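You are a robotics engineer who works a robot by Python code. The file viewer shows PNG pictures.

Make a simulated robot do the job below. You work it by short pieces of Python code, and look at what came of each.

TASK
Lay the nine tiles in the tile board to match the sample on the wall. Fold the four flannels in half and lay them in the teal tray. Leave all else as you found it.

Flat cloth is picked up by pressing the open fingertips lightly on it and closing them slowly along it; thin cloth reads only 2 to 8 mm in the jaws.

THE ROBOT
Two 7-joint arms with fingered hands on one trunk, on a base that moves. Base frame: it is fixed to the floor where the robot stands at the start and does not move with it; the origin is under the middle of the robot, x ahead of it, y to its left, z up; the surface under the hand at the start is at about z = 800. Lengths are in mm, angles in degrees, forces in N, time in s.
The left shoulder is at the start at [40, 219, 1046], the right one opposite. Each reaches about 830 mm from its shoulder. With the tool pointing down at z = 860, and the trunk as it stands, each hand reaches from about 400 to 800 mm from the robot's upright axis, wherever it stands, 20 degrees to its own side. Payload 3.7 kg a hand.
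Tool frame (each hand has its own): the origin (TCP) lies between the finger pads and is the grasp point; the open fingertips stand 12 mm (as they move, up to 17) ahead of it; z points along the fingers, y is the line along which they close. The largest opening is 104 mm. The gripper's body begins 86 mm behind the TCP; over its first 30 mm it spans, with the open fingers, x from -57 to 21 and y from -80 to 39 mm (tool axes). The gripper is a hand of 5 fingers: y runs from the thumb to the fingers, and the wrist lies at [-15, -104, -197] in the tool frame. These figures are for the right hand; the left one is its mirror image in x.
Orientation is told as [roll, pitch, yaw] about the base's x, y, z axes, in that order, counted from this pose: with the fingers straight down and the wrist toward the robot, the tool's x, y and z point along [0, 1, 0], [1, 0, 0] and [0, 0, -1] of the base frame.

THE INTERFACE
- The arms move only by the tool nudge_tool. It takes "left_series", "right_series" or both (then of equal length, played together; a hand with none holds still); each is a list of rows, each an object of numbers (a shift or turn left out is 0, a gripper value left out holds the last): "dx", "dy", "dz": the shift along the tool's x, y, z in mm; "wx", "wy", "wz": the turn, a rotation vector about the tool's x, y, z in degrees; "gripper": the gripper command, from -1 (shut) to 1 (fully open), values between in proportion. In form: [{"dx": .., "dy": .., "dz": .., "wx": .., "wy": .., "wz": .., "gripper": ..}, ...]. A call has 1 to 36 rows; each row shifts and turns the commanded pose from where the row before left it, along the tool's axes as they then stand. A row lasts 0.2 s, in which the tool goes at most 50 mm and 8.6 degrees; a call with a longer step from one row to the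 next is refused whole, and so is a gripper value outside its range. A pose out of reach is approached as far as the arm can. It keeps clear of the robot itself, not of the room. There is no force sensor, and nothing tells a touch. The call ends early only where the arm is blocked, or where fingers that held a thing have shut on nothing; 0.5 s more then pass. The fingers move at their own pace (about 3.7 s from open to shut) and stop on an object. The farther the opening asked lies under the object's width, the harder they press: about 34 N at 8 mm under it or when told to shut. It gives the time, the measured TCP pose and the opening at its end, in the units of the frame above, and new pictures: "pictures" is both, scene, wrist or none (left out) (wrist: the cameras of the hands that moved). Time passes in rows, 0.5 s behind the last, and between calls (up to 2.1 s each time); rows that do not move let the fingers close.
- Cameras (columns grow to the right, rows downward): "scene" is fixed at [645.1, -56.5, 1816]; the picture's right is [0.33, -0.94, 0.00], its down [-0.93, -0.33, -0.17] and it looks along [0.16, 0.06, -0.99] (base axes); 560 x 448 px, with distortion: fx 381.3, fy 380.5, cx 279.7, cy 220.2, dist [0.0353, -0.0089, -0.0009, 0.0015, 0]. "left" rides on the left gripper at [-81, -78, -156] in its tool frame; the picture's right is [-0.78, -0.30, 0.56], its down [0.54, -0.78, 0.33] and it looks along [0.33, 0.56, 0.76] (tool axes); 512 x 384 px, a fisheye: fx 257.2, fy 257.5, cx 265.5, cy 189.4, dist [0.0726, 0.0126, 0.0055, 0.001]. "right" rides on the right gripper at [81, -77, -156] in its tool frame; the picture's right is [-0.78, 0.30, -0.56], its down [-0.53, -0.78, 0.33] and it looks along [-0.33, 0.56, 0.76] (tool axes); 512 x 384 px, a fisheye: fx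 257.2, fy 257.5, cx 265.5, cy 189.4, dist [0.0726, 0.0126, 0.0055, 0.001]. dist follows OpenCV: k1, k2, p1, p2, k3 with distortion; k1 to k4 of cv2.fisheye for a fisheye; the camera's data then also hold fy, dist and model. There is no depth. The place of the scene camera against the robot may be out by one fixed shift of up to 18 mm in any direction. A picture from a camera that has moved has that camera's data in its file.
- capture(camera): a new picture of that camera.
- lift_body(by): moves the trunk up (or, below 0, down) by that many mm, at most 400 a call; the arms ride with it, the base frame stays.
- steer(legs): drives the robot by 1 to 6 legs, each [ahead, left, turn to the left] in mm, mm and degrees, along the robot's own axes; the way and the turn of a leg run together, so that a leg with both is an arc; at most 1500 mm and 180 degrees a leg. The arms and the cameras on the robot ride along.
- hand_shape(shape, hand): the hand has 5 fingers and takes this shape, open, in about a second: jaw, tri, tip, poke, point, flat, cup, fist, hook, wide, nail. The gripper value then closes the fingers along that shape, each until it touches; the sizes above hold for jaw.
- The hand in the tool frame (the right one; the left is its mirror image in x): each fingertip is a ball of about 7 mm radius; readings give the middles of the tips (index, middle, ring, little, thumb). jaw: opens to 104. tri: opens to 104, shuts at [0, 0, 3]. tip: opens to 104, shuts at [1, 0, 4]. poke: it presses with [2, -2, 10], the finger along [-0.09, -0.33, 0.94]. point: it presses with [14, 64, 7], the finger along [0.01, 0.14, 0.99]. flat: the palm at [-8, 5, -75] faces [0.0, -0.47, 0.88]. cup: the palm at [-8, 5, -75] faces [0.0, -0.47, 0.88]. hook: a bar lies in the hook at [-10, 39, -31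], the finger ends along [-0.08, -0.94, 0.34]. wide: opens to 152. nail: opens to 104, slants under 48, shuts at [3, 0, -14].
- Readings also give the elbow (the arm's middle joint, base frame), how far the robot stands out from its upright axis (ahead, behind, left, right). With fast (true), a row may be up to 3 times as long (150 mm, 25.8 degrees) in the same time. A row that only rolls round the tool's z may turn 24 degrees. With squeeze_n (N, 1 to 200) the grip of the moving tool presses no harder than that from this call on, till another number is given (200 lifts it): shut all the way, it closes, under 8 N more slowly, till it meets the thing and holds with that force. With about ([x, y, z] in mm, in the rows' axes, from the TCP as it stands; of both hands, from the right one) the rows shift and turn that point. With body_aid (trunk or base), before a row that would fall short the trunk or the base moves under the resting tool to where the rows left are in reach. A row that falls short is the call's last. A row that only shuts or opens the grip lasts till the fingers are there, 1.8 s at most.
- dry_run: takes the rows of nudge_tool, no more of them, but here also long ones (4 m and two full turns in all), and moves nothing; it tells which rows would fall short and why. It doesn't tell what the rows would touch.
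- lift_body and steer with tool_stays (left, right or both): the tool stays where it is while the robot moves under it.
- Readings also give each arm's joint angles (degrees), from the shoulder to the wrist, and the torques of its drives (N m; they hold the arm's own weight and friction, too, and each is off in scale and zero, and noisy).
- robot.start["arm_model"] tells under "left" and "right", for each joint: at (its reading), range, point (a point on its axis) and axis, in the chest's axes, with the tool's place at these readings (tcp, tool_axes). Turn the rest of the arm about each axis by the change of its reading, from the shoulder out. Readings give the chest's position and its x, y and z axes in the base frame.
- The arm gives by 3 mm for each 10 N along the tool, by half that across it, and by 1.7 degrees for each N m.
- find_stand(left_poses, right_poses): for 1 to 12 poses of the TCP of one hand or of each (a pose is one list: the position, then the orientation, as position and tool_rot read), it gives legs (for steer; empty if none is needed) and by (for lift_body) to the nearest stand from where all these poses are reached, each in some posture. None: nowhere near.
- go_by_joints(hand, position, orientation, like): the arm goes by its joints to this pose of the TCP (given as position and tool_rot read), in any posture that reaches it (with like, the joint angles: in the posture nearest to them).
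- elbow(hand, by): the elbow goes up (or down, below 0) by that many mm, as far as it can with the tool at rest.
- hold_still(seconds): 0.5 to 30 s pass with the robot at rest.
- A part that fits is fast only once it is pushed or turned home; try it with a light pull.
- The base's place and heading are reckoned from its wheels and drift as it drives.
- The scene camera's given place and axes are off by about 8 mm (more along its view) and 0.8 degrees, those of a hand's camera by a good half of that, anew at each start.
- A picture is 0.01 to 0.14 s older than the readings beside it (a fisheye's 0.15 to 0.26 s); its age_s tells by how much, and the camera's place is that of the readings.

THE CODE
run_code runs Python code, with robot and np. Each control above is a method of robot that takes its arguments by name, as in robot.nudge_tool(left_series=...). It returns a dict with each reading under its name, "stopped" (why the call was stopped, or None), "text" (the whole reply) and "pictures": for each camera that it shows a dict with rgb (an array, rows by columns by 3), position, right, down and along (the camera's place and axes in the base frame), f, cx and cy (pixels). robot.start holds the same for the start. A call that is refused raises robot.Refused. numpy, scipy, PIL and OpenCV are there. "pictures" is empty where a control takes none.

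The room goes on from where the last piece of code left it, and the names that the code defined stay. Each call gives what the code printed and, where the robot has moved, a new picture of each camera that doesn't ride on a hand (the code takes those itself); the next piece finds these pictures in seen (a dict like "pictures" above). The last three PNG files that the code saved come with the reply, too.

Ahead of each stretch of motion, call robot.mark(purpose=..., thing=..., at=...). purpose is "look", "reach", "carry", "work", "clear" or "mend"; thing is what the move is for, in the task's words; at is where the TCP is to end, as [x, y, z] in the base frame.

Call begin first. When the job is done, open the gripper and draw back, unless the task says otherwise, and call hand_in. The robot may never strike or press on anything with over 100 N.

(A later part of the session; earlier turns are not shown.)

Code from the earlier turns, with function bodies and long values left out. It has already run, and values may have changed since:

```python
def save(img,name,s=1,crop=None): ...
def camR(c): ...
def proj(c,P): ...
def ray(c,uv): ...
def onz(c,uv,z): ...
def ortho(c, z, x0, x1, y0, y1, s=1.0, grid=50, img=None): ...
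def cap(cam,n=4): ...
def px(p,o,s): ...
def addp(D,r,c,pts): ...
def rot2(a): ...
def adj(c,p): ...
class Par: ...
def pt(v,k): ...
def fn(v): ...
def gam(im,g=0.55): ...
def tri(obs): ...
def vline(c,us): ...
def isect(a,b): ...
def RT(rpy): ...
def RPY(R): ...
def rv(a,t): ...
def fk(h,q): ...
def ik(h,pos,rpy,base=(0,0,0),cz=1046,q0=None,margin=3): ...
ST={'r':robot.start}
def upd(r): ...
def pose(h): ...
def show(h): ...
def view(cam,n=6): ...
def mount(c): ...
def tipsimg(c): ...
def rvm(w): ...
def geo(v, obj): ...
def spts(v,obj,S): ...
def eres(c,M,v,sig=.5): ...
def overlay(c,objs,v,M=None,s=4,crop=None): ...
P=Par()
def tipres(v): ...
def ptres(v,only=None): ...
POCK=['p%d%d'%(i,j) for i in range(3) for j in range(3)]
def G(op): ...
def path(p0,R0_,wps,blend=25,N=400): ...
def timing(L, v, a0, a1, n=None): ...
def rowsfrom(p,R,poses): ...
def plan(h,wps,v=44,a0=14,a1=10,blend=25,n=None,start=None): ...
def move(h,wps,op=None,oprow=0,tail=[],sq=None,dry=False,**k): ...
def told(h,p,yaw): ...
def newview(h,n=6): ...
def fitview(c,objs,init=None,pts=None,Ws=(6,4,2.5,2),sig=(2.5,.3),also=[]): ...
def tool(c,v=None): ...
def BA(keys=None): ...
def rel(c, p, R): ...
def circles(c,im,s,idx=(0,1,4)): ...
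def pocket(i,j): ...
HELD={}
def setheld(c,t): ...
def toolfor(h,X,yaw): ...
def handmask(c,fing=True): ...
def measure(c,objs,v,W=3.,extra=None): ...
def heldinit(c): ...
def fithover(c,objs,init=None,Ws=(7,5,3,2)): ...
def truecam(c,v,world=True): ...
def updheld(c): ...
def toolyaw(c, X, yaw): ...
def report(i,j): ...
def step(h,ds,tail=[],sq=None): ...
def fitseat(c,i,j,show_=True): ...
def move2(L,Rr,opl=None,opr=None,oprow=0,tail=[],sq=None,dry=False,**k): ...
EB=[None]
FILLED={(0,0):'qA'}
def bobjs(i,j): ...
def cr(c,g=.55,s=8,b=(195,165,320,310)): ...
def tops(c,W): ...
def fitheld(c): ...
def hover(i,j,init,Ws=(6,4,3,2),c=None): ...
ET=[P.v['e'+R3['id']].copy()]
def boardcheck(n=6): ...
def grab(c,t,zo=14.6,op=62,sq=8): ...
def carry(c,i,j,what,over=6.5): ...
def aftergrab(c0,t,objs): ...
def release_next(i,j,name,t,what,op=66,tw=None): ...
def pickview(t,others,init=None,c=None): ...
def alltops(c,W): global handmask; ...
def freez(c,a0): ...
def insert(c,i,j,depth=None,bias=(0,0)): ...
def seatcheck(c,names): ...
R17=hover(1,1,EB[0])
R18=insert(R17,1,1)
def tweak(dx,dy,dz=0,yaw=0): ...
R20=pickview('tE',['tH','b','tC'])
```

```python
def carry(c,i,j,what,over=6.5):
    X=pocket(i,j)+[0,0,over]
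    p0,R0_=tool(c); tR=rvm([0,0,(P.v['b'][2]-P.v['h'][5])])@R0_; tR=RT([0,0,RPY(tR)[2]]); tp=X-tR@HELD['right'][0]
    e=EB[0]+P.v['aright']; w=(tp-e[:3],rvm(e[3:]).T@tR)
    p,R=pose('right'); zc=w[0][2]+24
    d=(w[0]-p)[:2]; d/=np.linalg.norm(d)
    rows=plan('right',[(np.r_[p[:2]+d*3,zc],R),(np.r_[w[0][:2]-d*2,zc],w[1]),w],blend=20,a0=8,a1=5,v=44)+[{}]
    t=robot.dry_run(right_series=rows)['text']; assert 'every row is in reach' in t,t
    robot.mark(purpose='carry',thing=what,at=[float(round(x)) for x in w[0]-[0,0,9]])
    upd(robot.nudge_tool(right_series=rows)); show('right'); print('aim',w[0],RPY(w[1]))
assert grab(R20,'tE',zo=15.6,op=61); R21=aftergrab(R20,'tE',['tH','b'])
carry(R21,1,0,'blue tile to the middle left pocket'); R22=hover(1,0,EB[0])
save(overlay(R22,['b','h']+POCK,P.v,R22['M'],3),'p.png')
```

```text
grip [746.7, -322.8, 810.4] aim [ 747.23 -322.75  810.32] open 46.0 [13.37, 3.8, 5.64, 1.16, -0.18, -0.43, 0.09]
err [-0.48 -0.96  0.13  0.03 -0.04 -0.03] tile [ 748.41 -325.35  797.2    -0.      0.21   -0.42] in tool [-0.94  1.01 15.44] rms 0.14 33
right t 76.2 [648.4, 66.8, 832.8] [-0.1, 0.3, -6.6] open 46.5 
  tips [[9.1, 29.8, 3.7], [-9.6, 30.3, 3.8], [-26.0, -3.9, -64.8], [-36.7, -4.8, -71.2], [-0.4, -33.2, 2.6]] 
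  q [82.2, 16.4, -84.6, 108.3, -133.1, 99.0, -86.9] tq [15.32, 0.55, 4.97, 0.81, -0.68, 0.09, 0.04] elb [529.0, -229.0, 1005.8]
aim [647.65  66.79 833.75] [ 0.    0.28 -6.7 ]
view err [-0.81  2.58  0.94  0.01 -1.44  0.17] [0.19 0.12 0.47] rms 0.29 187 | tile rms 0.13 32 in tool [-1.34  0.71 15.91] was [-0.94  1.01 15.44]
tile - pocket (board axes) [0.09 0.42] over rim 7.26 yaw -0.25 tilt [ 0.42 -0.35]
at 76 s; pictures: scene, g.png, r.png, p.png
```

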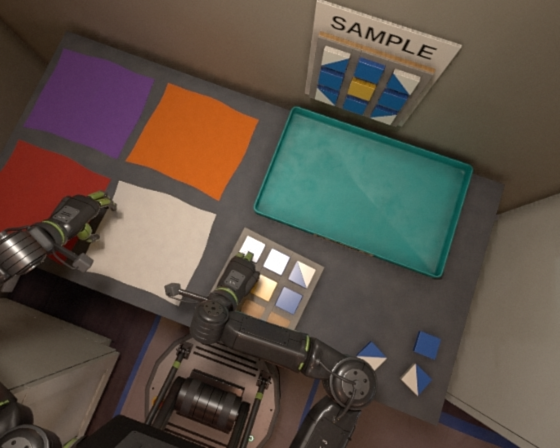

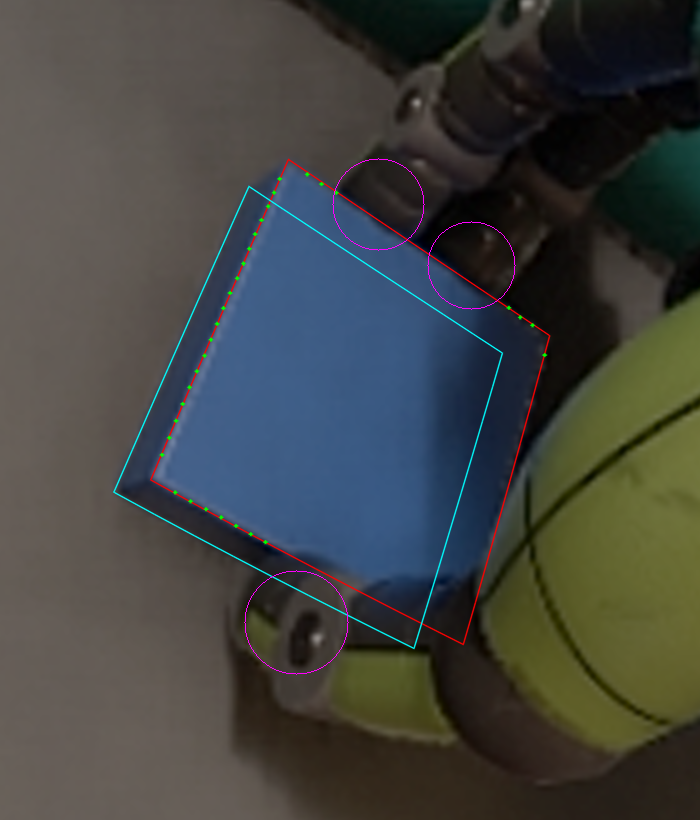

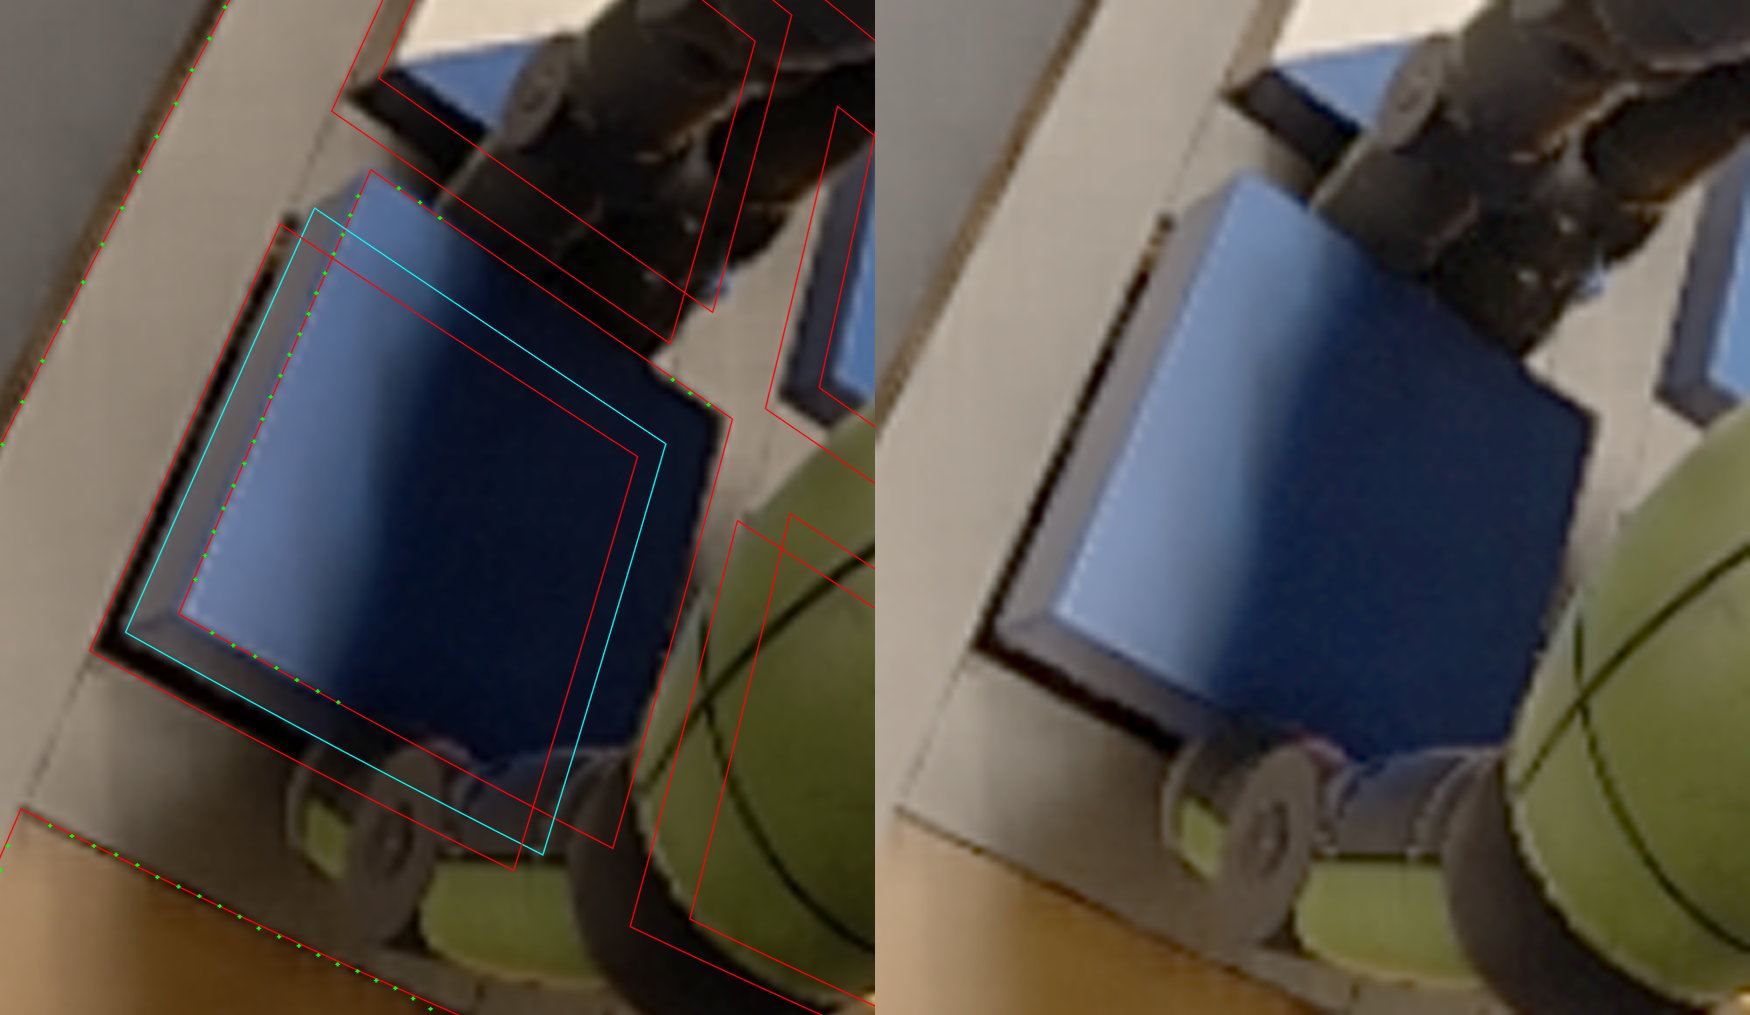

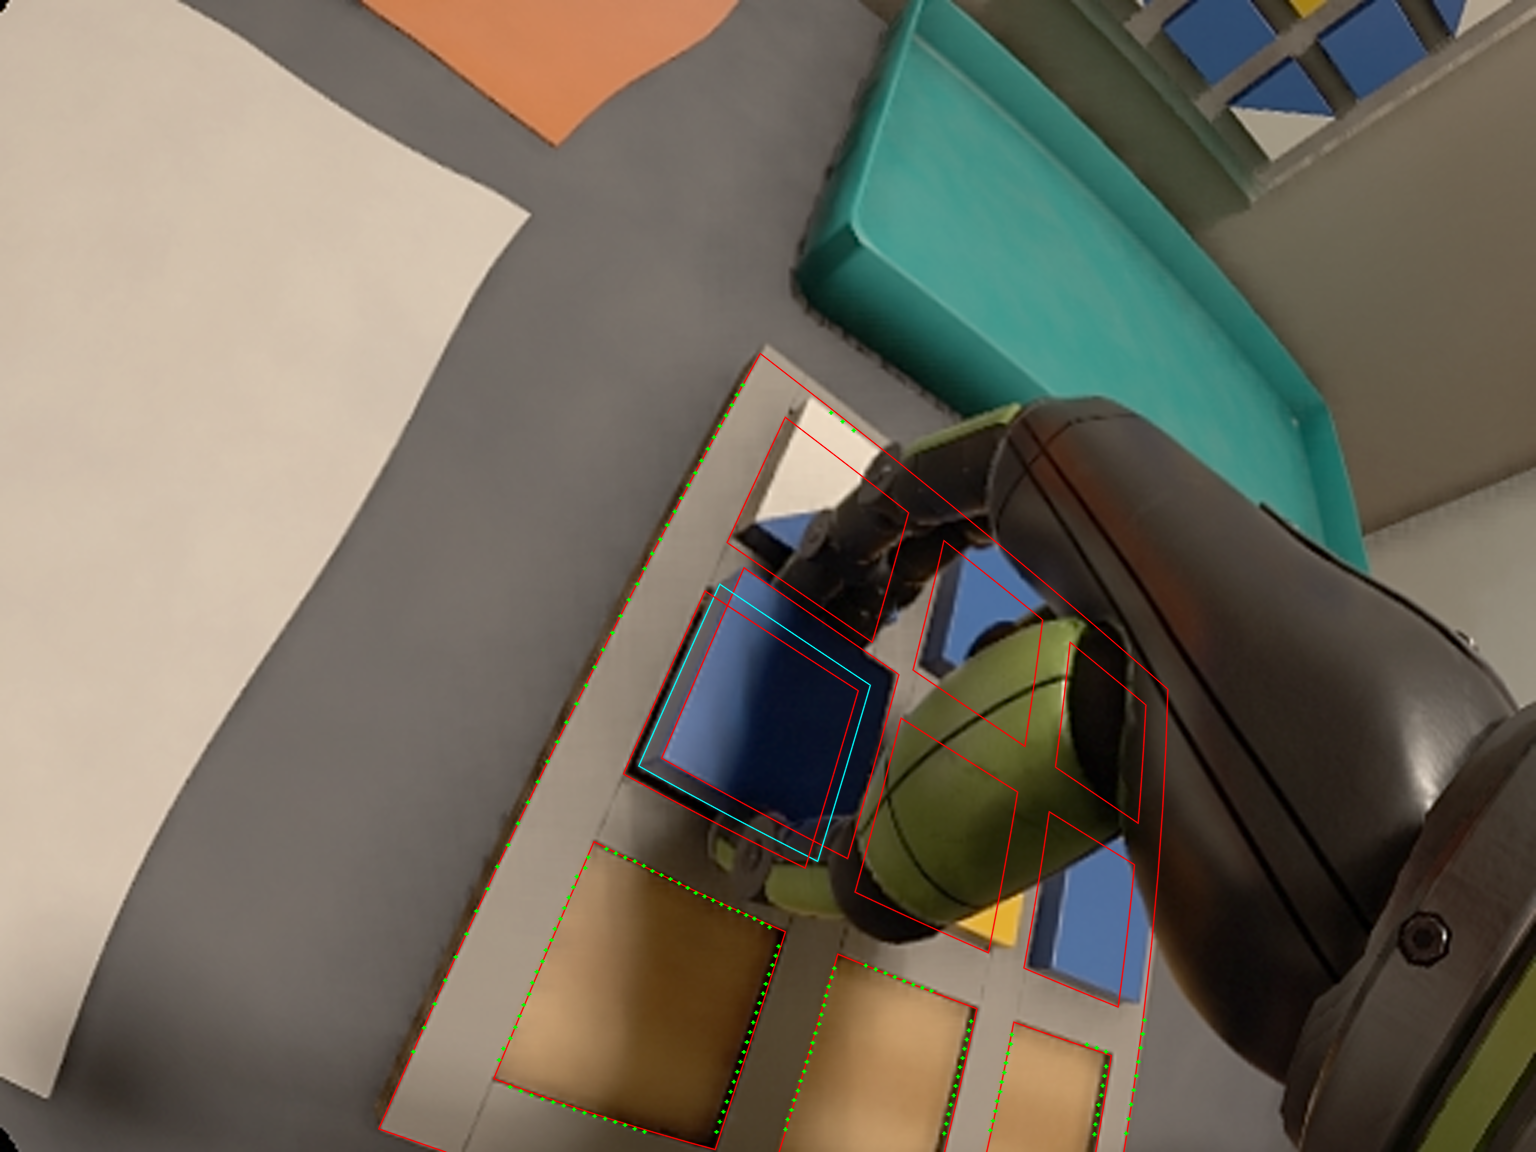

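```python
def hover(i,j,init,Ws=(4,3,2),c=None,pts=None):
    c=c or newview('right',10); k='e'+c['id']; P.add(k,init,[2.5]*3+[.08]*3,[0,0,0,-.05,.03,-.03]); objs=bobjs(i,j); Q=list(FILLED.values())
    pr=(lambda v:(proj(truecam(c,v),[pt(v,q) for q in pts])-np.array(list(pts.values()))).ravel()/.4) if pts else (lambda v:np.zeros(0))
    for W in Ws:
        heldinit(c); M=[m for m in measure(c,objs+Q+['h'],P.v,W) if m[0] in objs]
        P.solve(lambda v:np.r_[eres(c,M,v,.8),pr(v)],[k],loss='cauchy' if W<3 else 'soft_l1',fs=2)
    sd=P.sd[k][:3]; Mh=fitheld(c); p,R=tool(c); t=P.v['h']
    print('view err',P.v[k],sd,'rms',np.std(eres(c,M,P.v,1)).round(2),len(eres(c,M,P.v,1)),'| tile rms',np.std(eres(c,Mh,P.v,1)).round(2),len(eres(c,Mh,P.v,1)),'in tool',R.T@(t[:3]-p),'was',HELD['right'][0],pr(P.v)*.4); report(i,j)
    im=overlay(c,['b','h']+POCK+Q,P.v,M+Mh,7,(195,165,320,310)); save(np.concatenate([im,cr(c,s=7)],1),'r.png'); c['M']=M; return c
R22=hover(1,0,EB[0],c=R22,pts={'bFL':px((765,344),(0,0),3)})
```

```text
view err [-0.34  2.17 -1.1  -0.01 -0.   -0.07] [0.18 0.11 0.23] rms 0.21 177 | tile rms 0.13 32 in tool [-1.34  0.71 15.9 ] was [-0.94  1.01 15.44] [ 0.2  -0.29]
tile - pocket (board axes) [0.21 0.02] over rim 5.21 yaw -0.49 tilt [0.22 1.08]
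at 76 s; pictures: r.png
```

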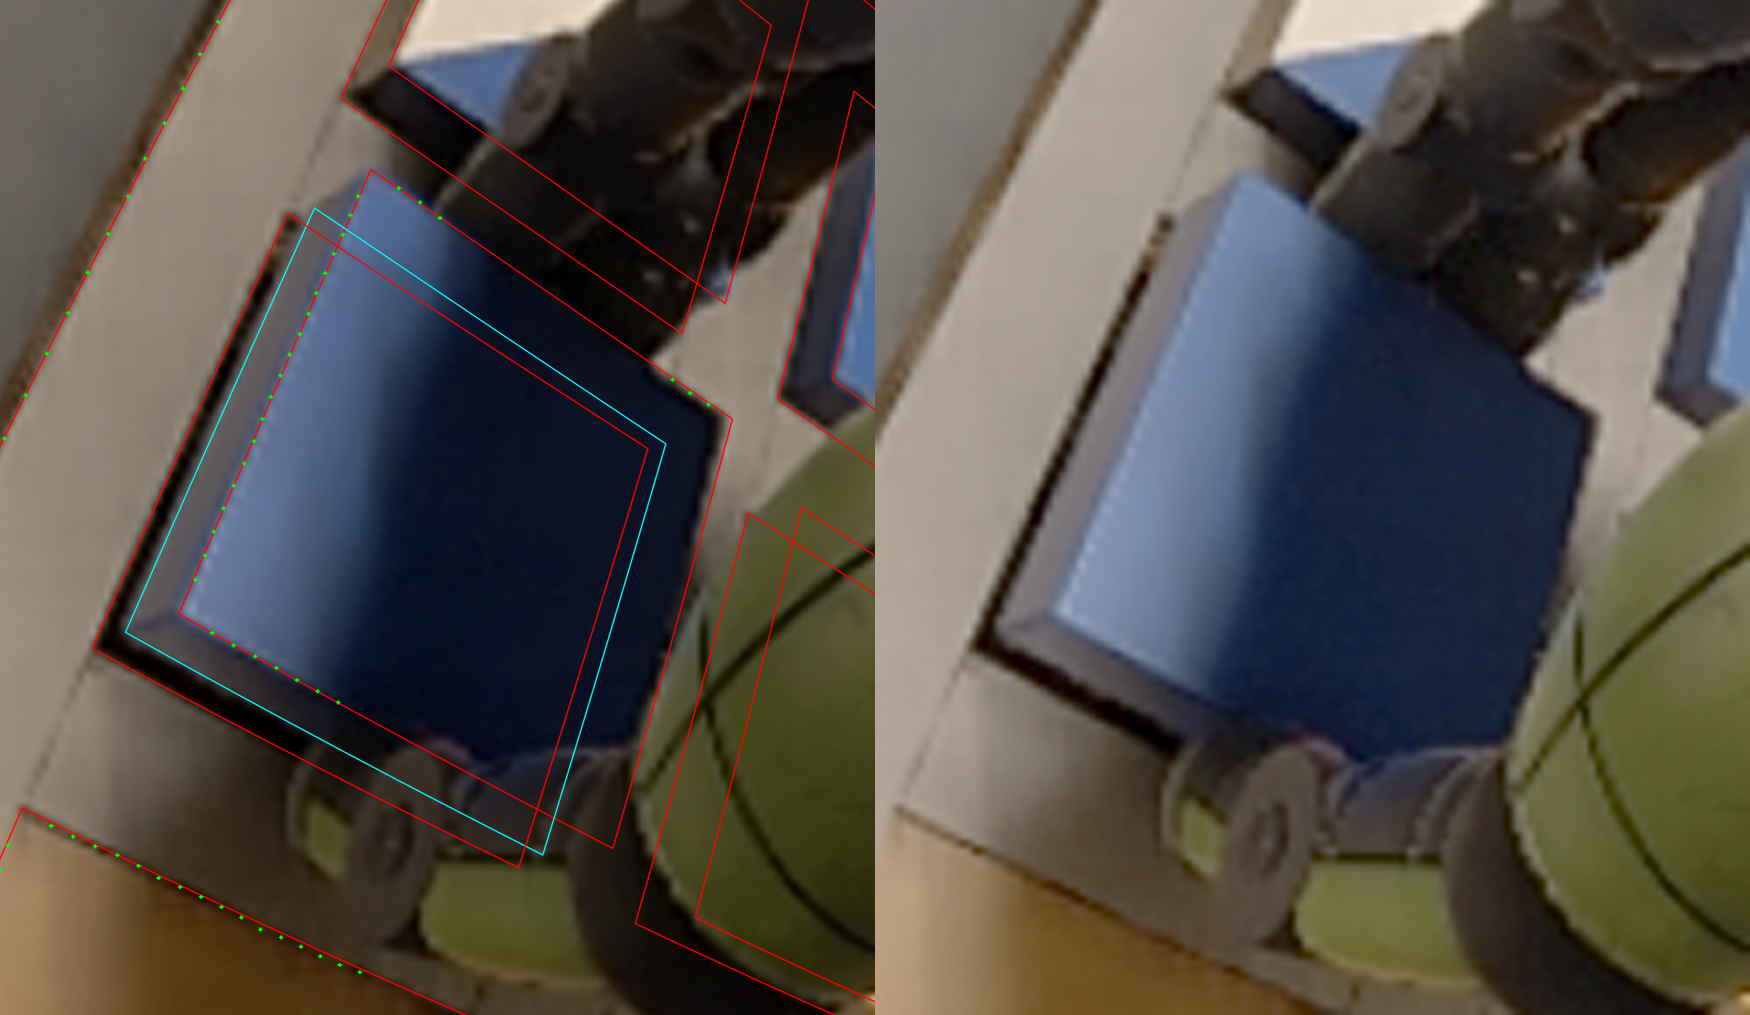

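```python
R23=insert(R22,1,0,depth=1.8)
```

```text
[648.2, 67.0, 825.8] [15.36, -0.14, 4.88, 0.89, -0.72, 0.23, 0.11] aim [648.1   66.86 825.79] depth 1.8
view err [ 0.31  1.5  -1.12 -0.03  0.02 -0.06] [0.17 0.11 0.23] rms 0.26 172 | tile rms 0.09 32 in tool [-1.64  0.57 15.99] was [-1.34  0.71 15.9 ] []
tile - pocket (board axes) [ 0.58 -0.69] over rim -1.89 yaw -0.4 tilt [0.35 1.23]
at 77 s; pictures: scene, r.png
```

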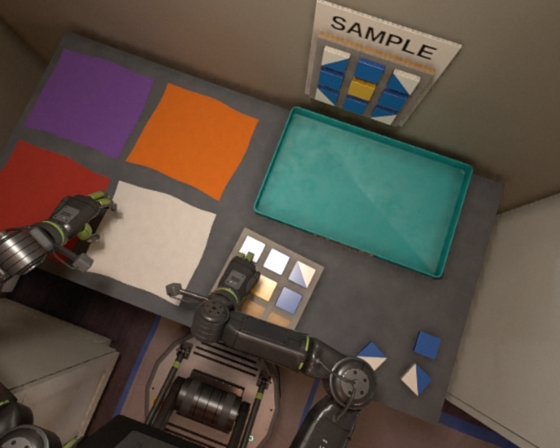

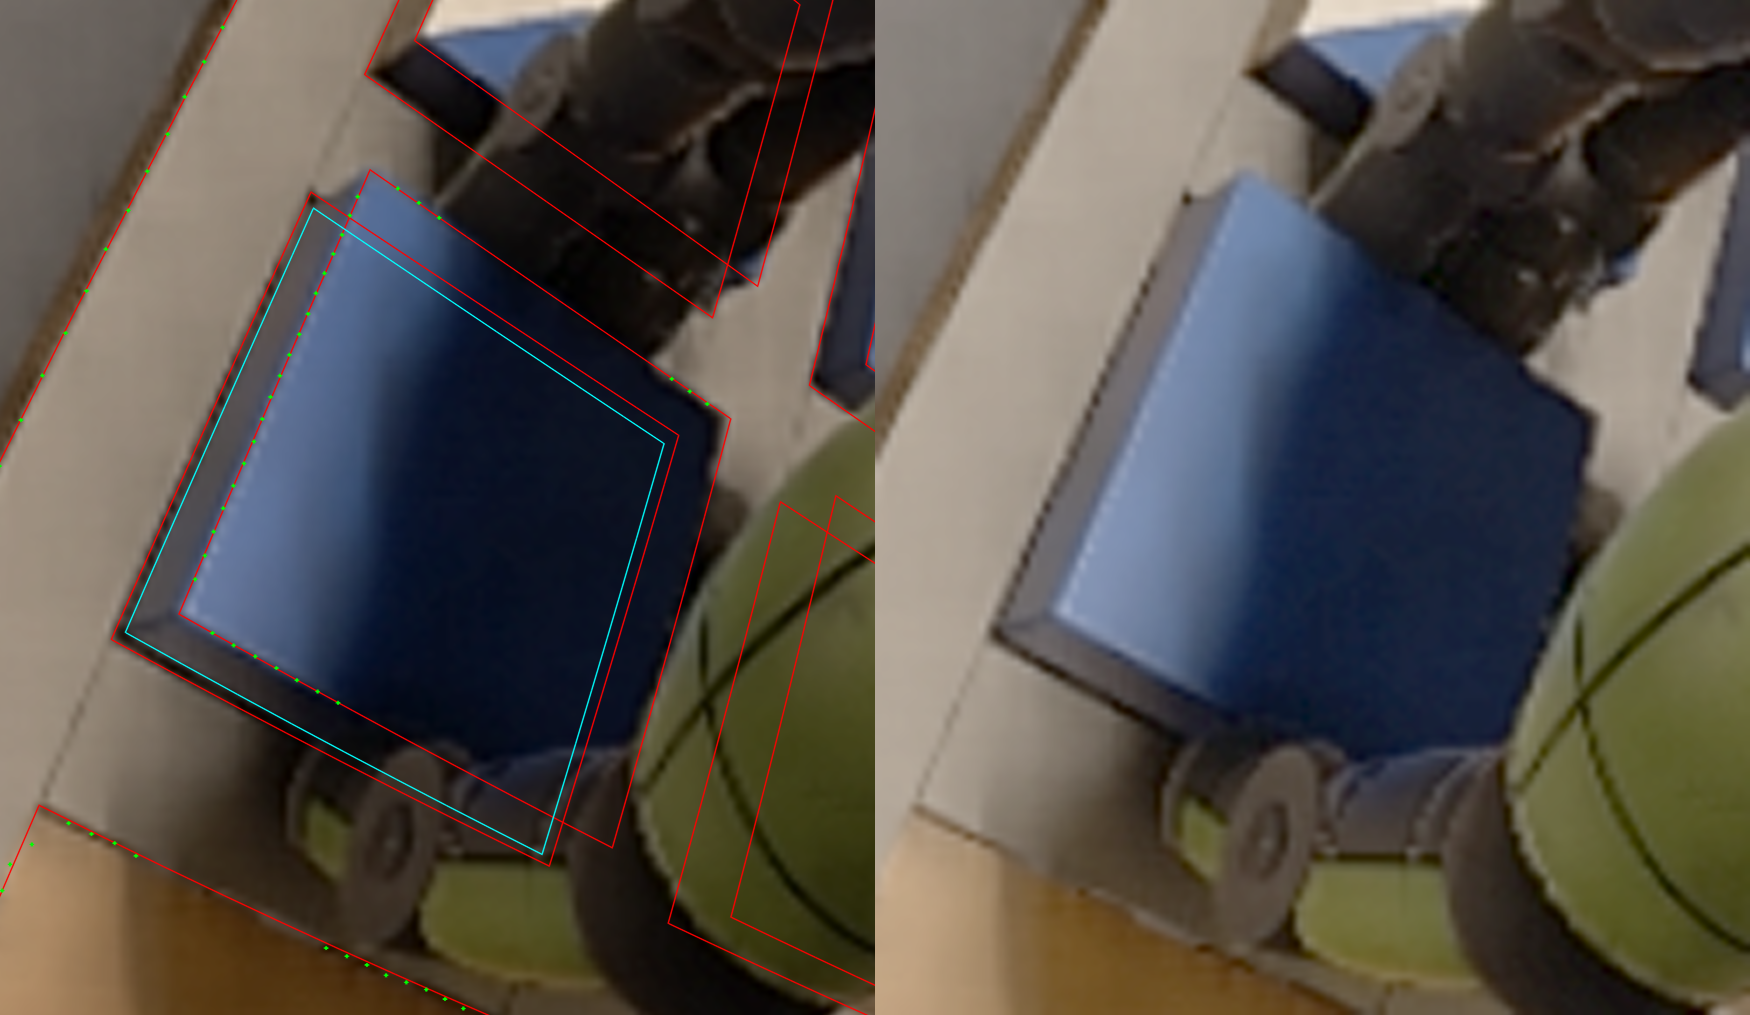

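```python
release_next(1,0,'qE','tC','half-white tile for the near right pocket',tw=[-.3,.35,-.2])
R24=pickview('tC',['tH','b','tD'])
```

```text
right t 82.9 [572.3, -310.2, 835.6] [-0.2, 0.4, -27.5] open 64.9 
  tips [[8.7, 39.9, 3.3], [-8.3, 40.0, 3.7], [-25.5, -7.4, -54.6], [-35.9, -8.0, -61.6], [-0.1, -39.9, 2.7]] 
  q [77.4, 86.9, -79.9, 133.6, -127.9, 79.7, -102.1] tq [7.31, 2.5, 4.24, 0.27, -0.68, 0.08, 0.13] elb [258.0, -474.9, 1041.9]
err [-2.32 -0.91 -0.85  0.01 -0.01 -0.09] rms 0.14 tC [ 571.11 -312.06  -28.15] in tool [-0.26  0.19 39.39]
at 83 s; pictures: scene, p.png
```

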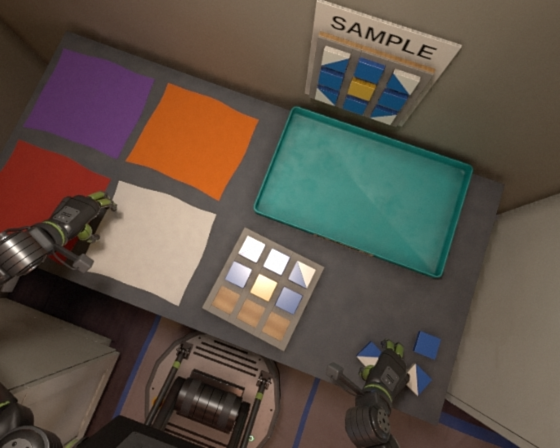

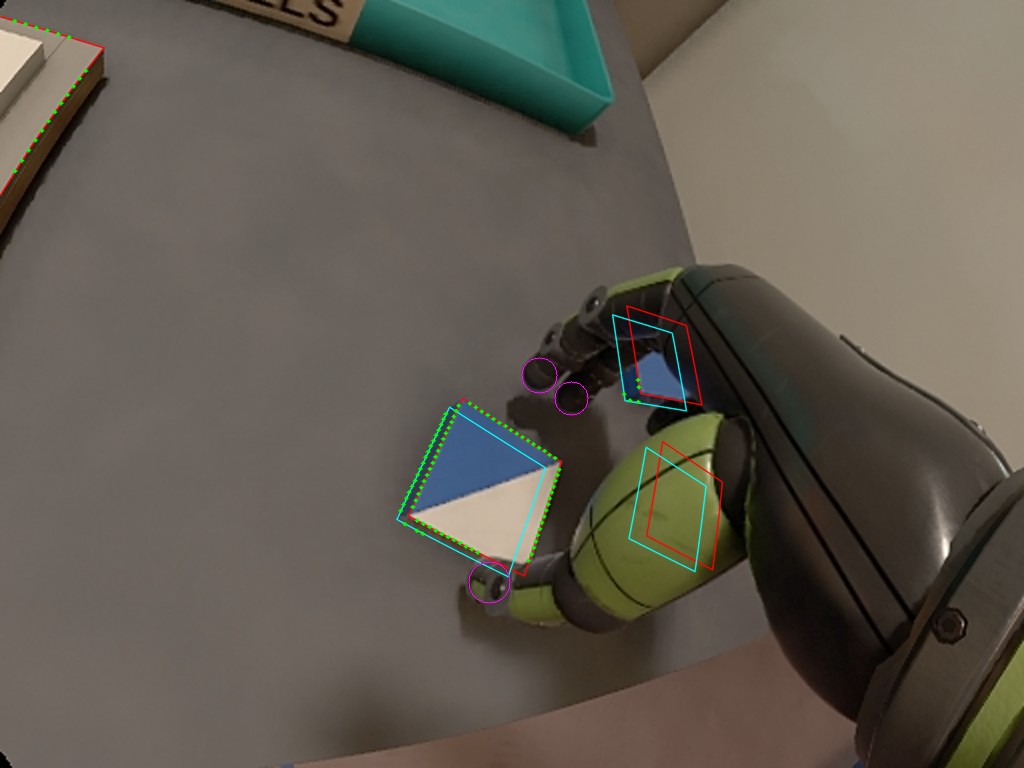

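```python
assert grab(R24,'tC',zo=15.0); R25=aftergrab(R24,'tC',['b'])
carry(R25,2,2,'half-white tile to the near right pocket'); R26=hover(2,2,EB[0])
save(overlay(R26,['b','h']+POCK,P.v,R26['M'],2),'p.png')
```

```text
grip [571.8, -310.2, 811.3] aim [ 572.13 -310.51  811.21] open 47.4 [7.78, 3.41, 4.22, 1.04, -0.55, 0.03, 0.08]
err [-2.27 -0.55 -0.61  0.06 -0.04 -0.06] tile [ 572.3  -314.4   797.67   -0.05   -0.09  -27.76] in tool [-1.88  2.87 15.13] rms 0.11 33
right t 89.4 [557.6, -65.6, 832.8] [0.0, -0.1, -7.6] open 47.1 
  tips [[9.0, 30.7, 4.3], [-8.4, 30.6, 4.4], [-24.5, -4.5, -64.4], [-37.1, -6.0, -70.1], [-0.2, -31.8, 2.3]] 
  q [80.5, 42.8, -84.3, 140.1, -132.0, 102.4, -81.4] tq [11.99, 1.43, 3.87, 1.26, -0.68, 0.18, 0.04] elb [465.0, -360.0, 1008.1]
aim [557.55 -65.13 833.32] [-0.04  0.31 -7.39]
view err [-0.4   2.28 -1.56 -0.05  0.04 -0.06] [0.12 0.11 0.24] rms 0.26 245 | tile rms 0.14 33 in tool [-1.56  1.19 15.33] was [-1.88  2.87 15.13] []
tile - pocket (board axes) [-1.56 -0.03] over rim 5.33 yaw -0.39 tilt [ 0.17 -0.36]
at 89 s; pictures: scene, g.png, r.png, p.png
```

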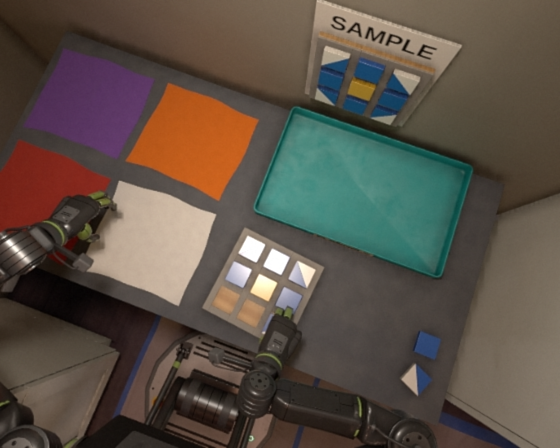

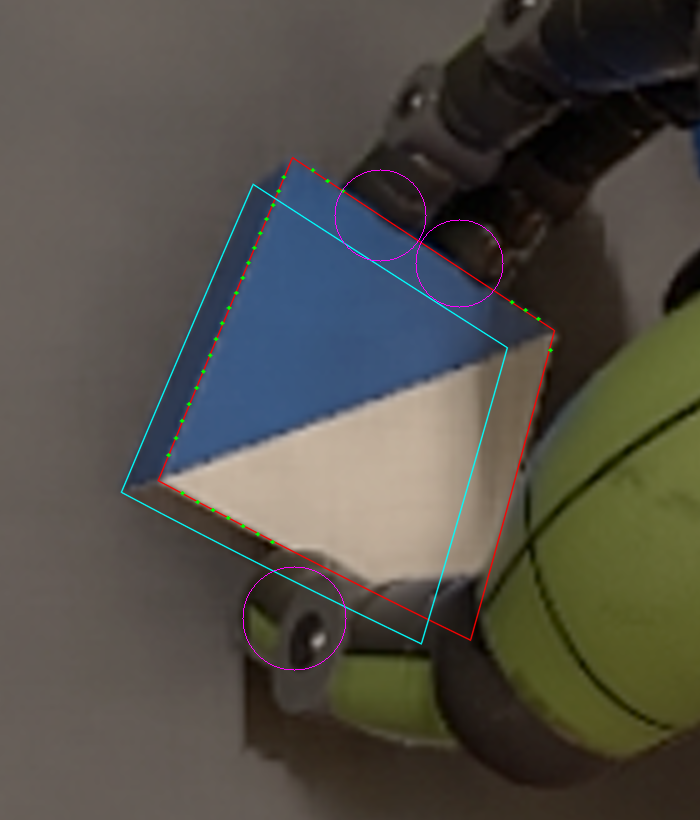

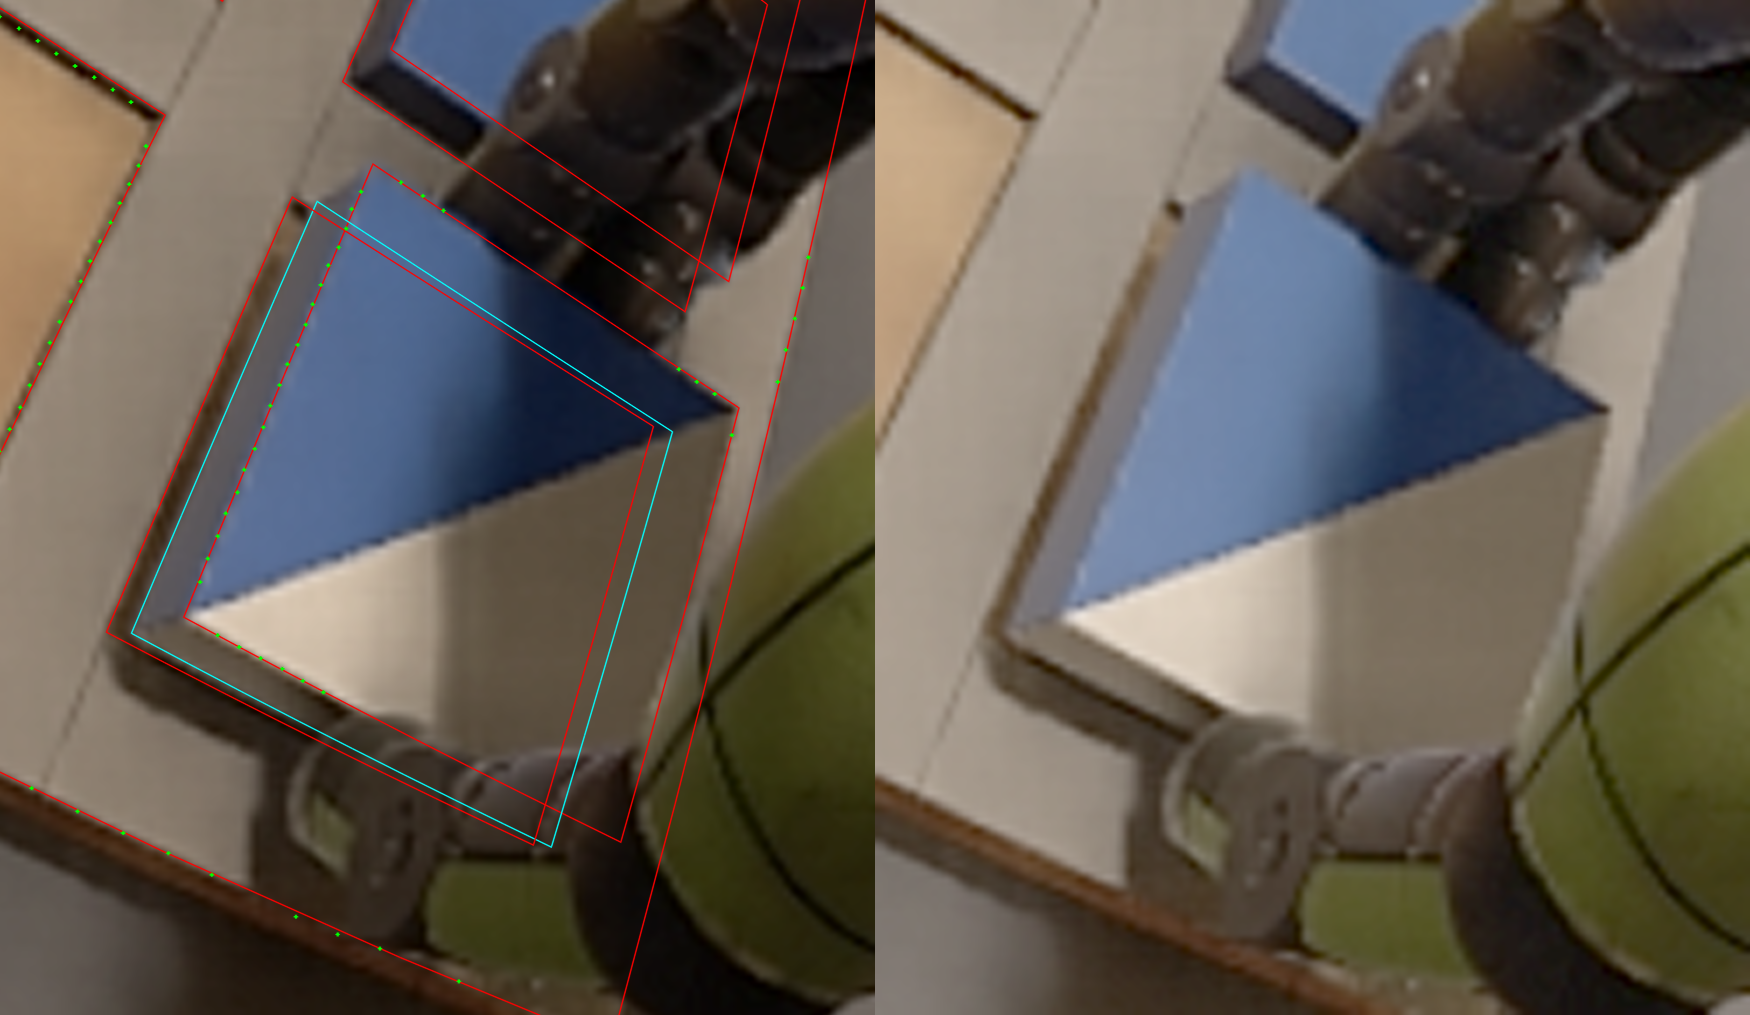

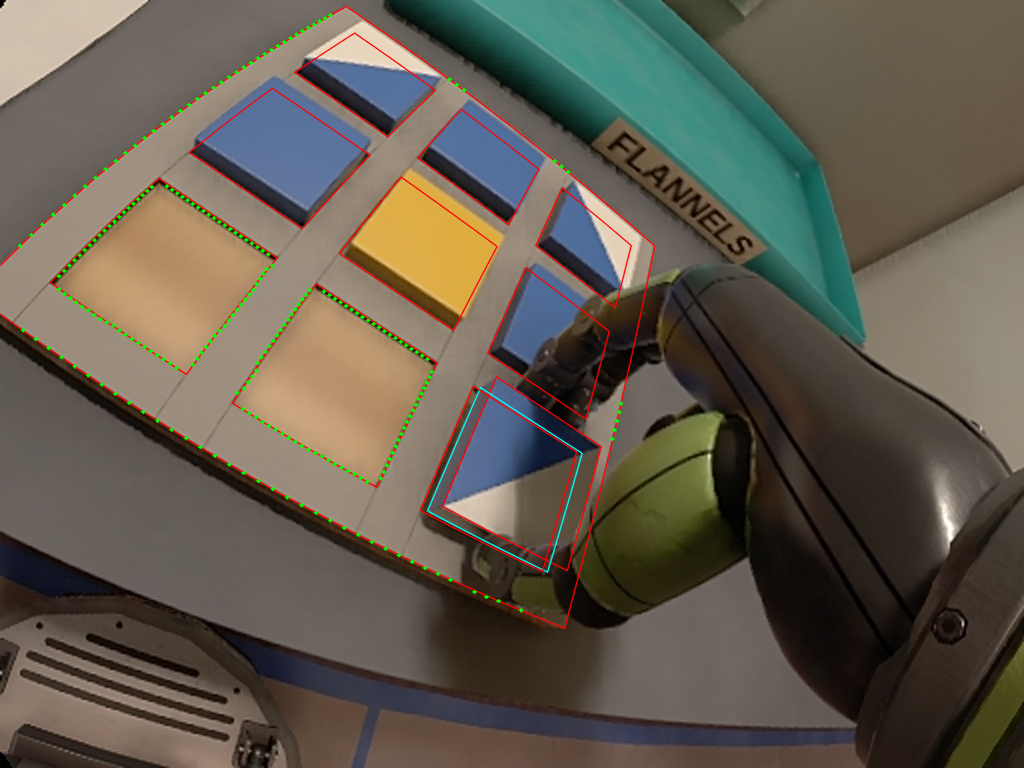

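```python
BIAS=np.array([-.2,.15])
R27=insert(R26,2,2)
```

```text
[559.2, -66.0, 826.5] [12.13, 1.2, 3.7, 0.94, -0.63, 0.23, 0.09] aim [558.97 -65.59 825.74] depth 1.7268849270342432
view err [-0.97  1.68 -0.79 -0.06  0.04 -0.06] [0.12 0.1  0.24] rms 0.26 241 | tile rms 0.13 32 in tool [-0.93  1.08 15.15] was [-1.56  1.19 15.33] []
tile - pocket (board axes) [-0.5  -0.26] over rim -0.02 yaw -0.63 tilt [ 0.31 -0.41]
at 90 s; pictures: scene, r.png
```

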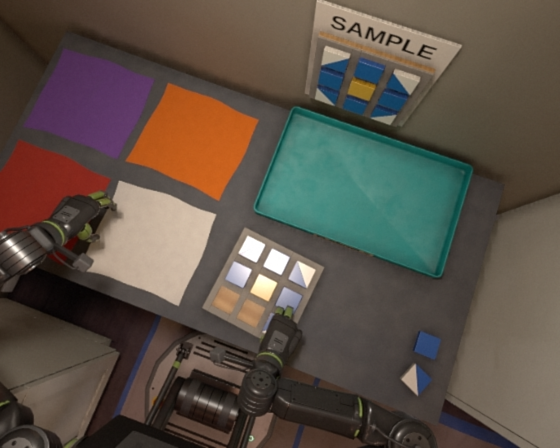

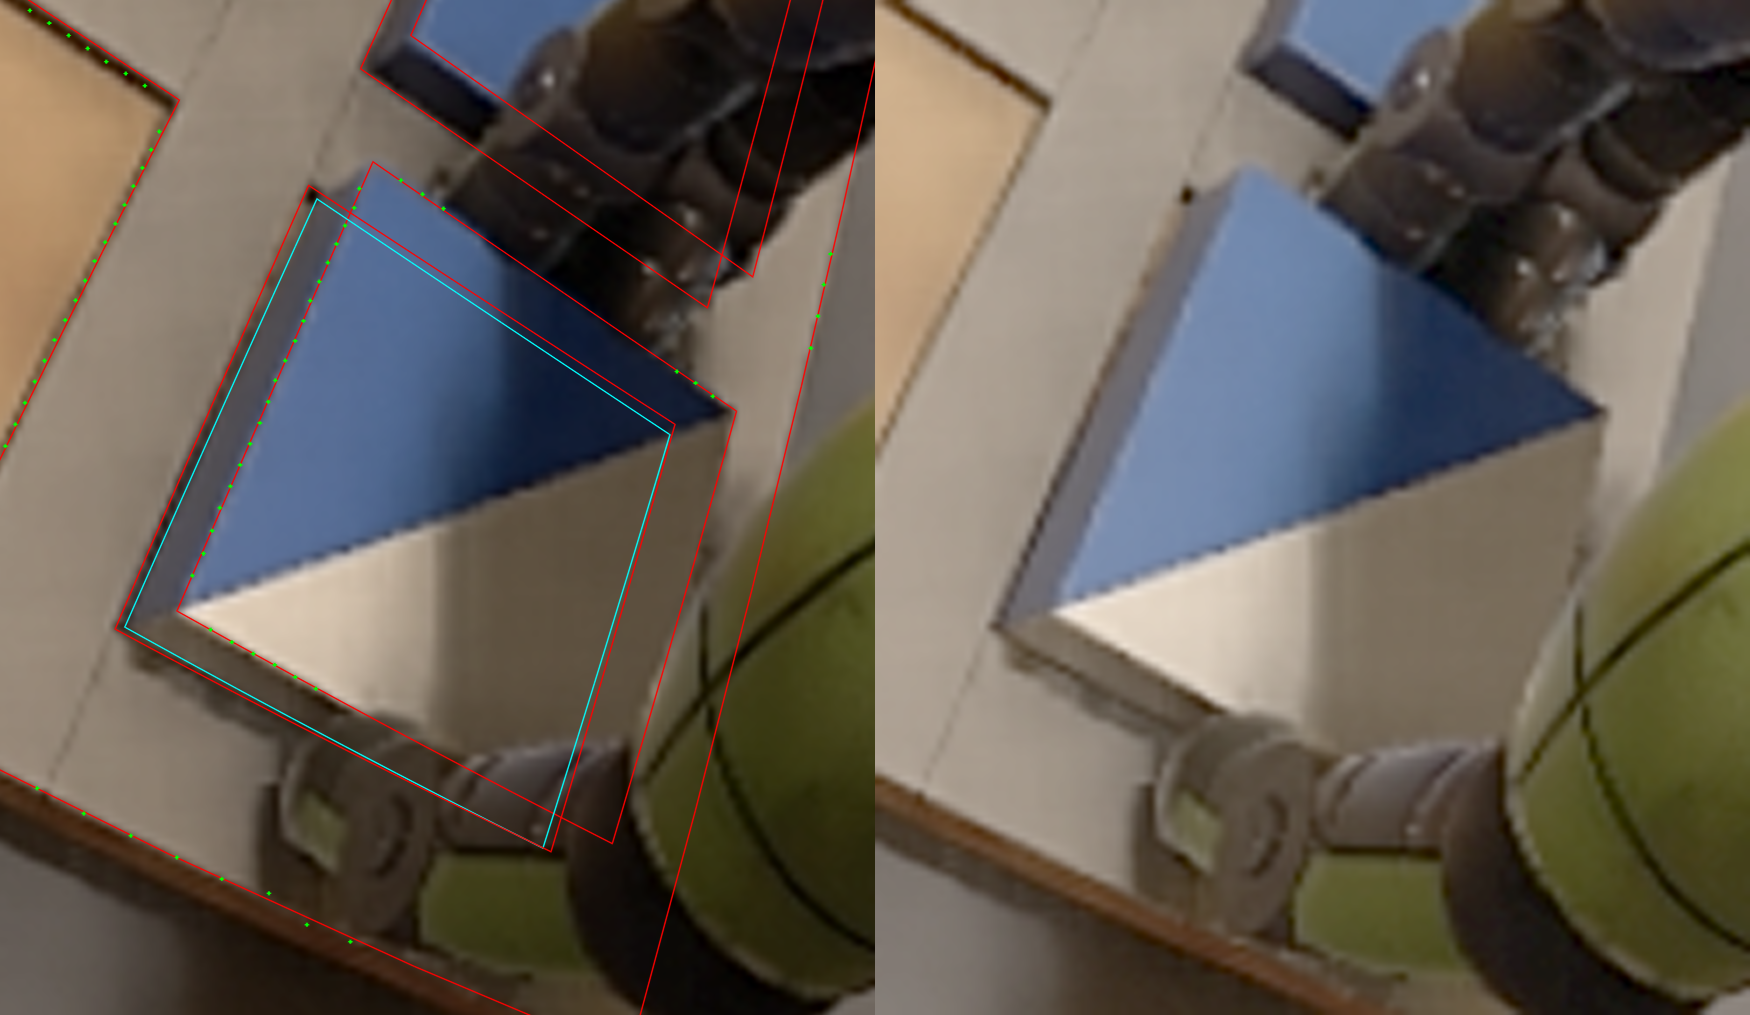

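```python
tweak(.8,.2,-.3,.5); R28=hover(2,2,P.v['e'+R27['id']],(3,2))
```

```text
[560.1, -65.5, 826.1] [12.18, 1.6, 3.61, 1.35, -0.7, 0.32, 0.09]
view err [-0.91  1.63 -1.76 -0.06  0.05 -0.09] [0.11 0.1  0.23] rms 0.25 243 | tile rms 0.11 32 in tool [-0.85  0.86 15.07] was [-1.56  1.19 15.33] []
tile - pocket (board axes) [0.12 0.36] over rim -1.31 yaw -0.52 tilt [ 0.16 -0.27]
at 91 s; pictures: scene, r.png
```

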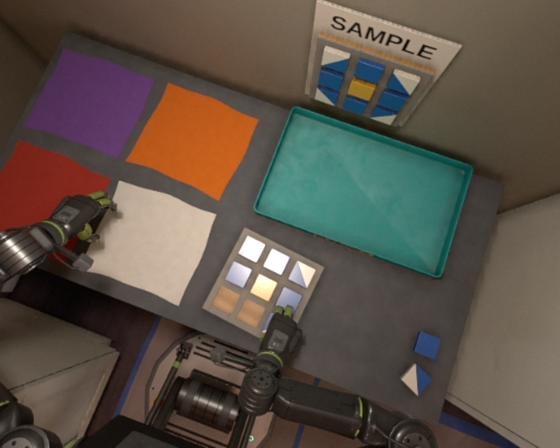

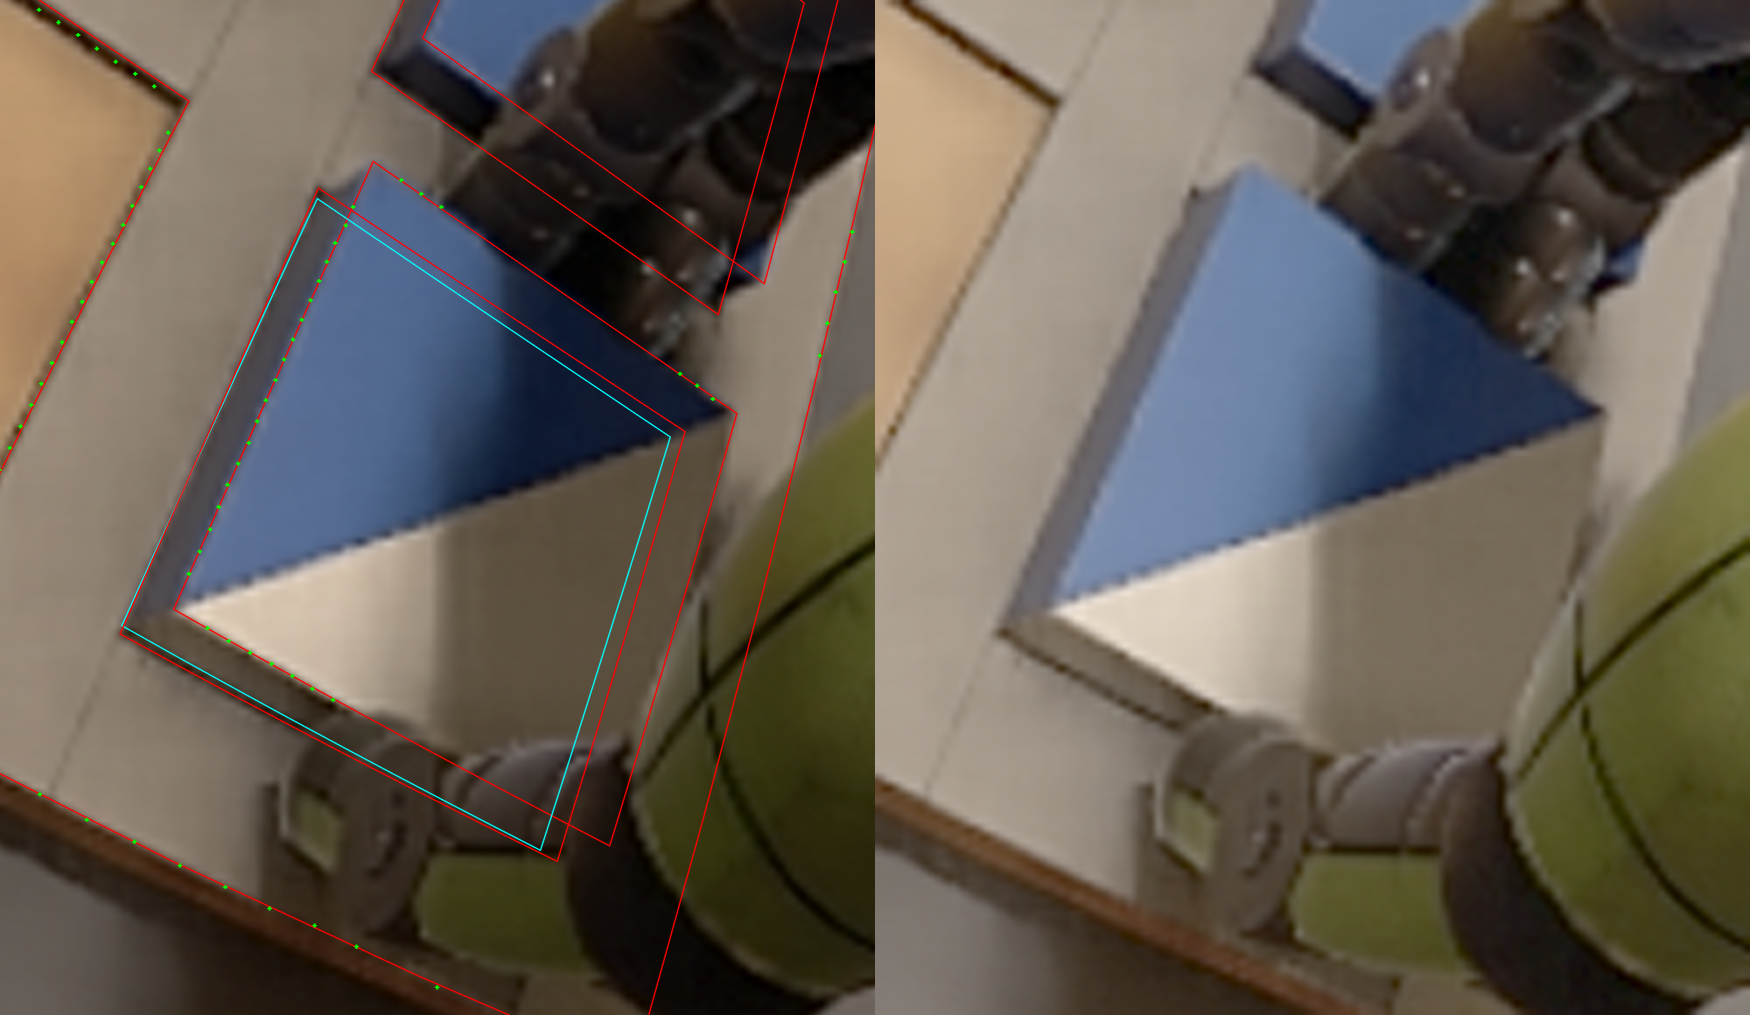

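```python
BIAS=np.array([0,.1])
ET[0]=np.array([-2.3,-1.2,0,0,0,0.])
release_next(2,2,'qC','tD','half-white tile for the near left pocket',tw=[0,-.2,-.3])
R29=pickview('tD',['tH'])
```

```text
right t 96.4 [560.1, -426.4, 836.6] [-0.2, 0.3, -25.3] open 66.9 
  tips [[8.8, 38.4, 3.9], [-7.6, 40.0, 3.7], [-25.0, -6.9, -55.3], [-37.1, -8.3, -61.7], [-0.1, -40.8, 2.4]] 
  q [77.8, 101.7, -81.9, 121.0, -118.9, 61.0, -126.5] tq [5.45, 2.78, 5.09, 0.27, -0.46, -0.2, 0.12] elb [179.0, -473.9, 1058.9]
err [-3.48 -2.18 -1.26 -0.   -0.01 -0.05] rms 0.21 tD [ 558.63 -428.93  -25.36] in tool [ 0.67  0.65 39.98]
at 96 s; pictures: scene, p.png
```

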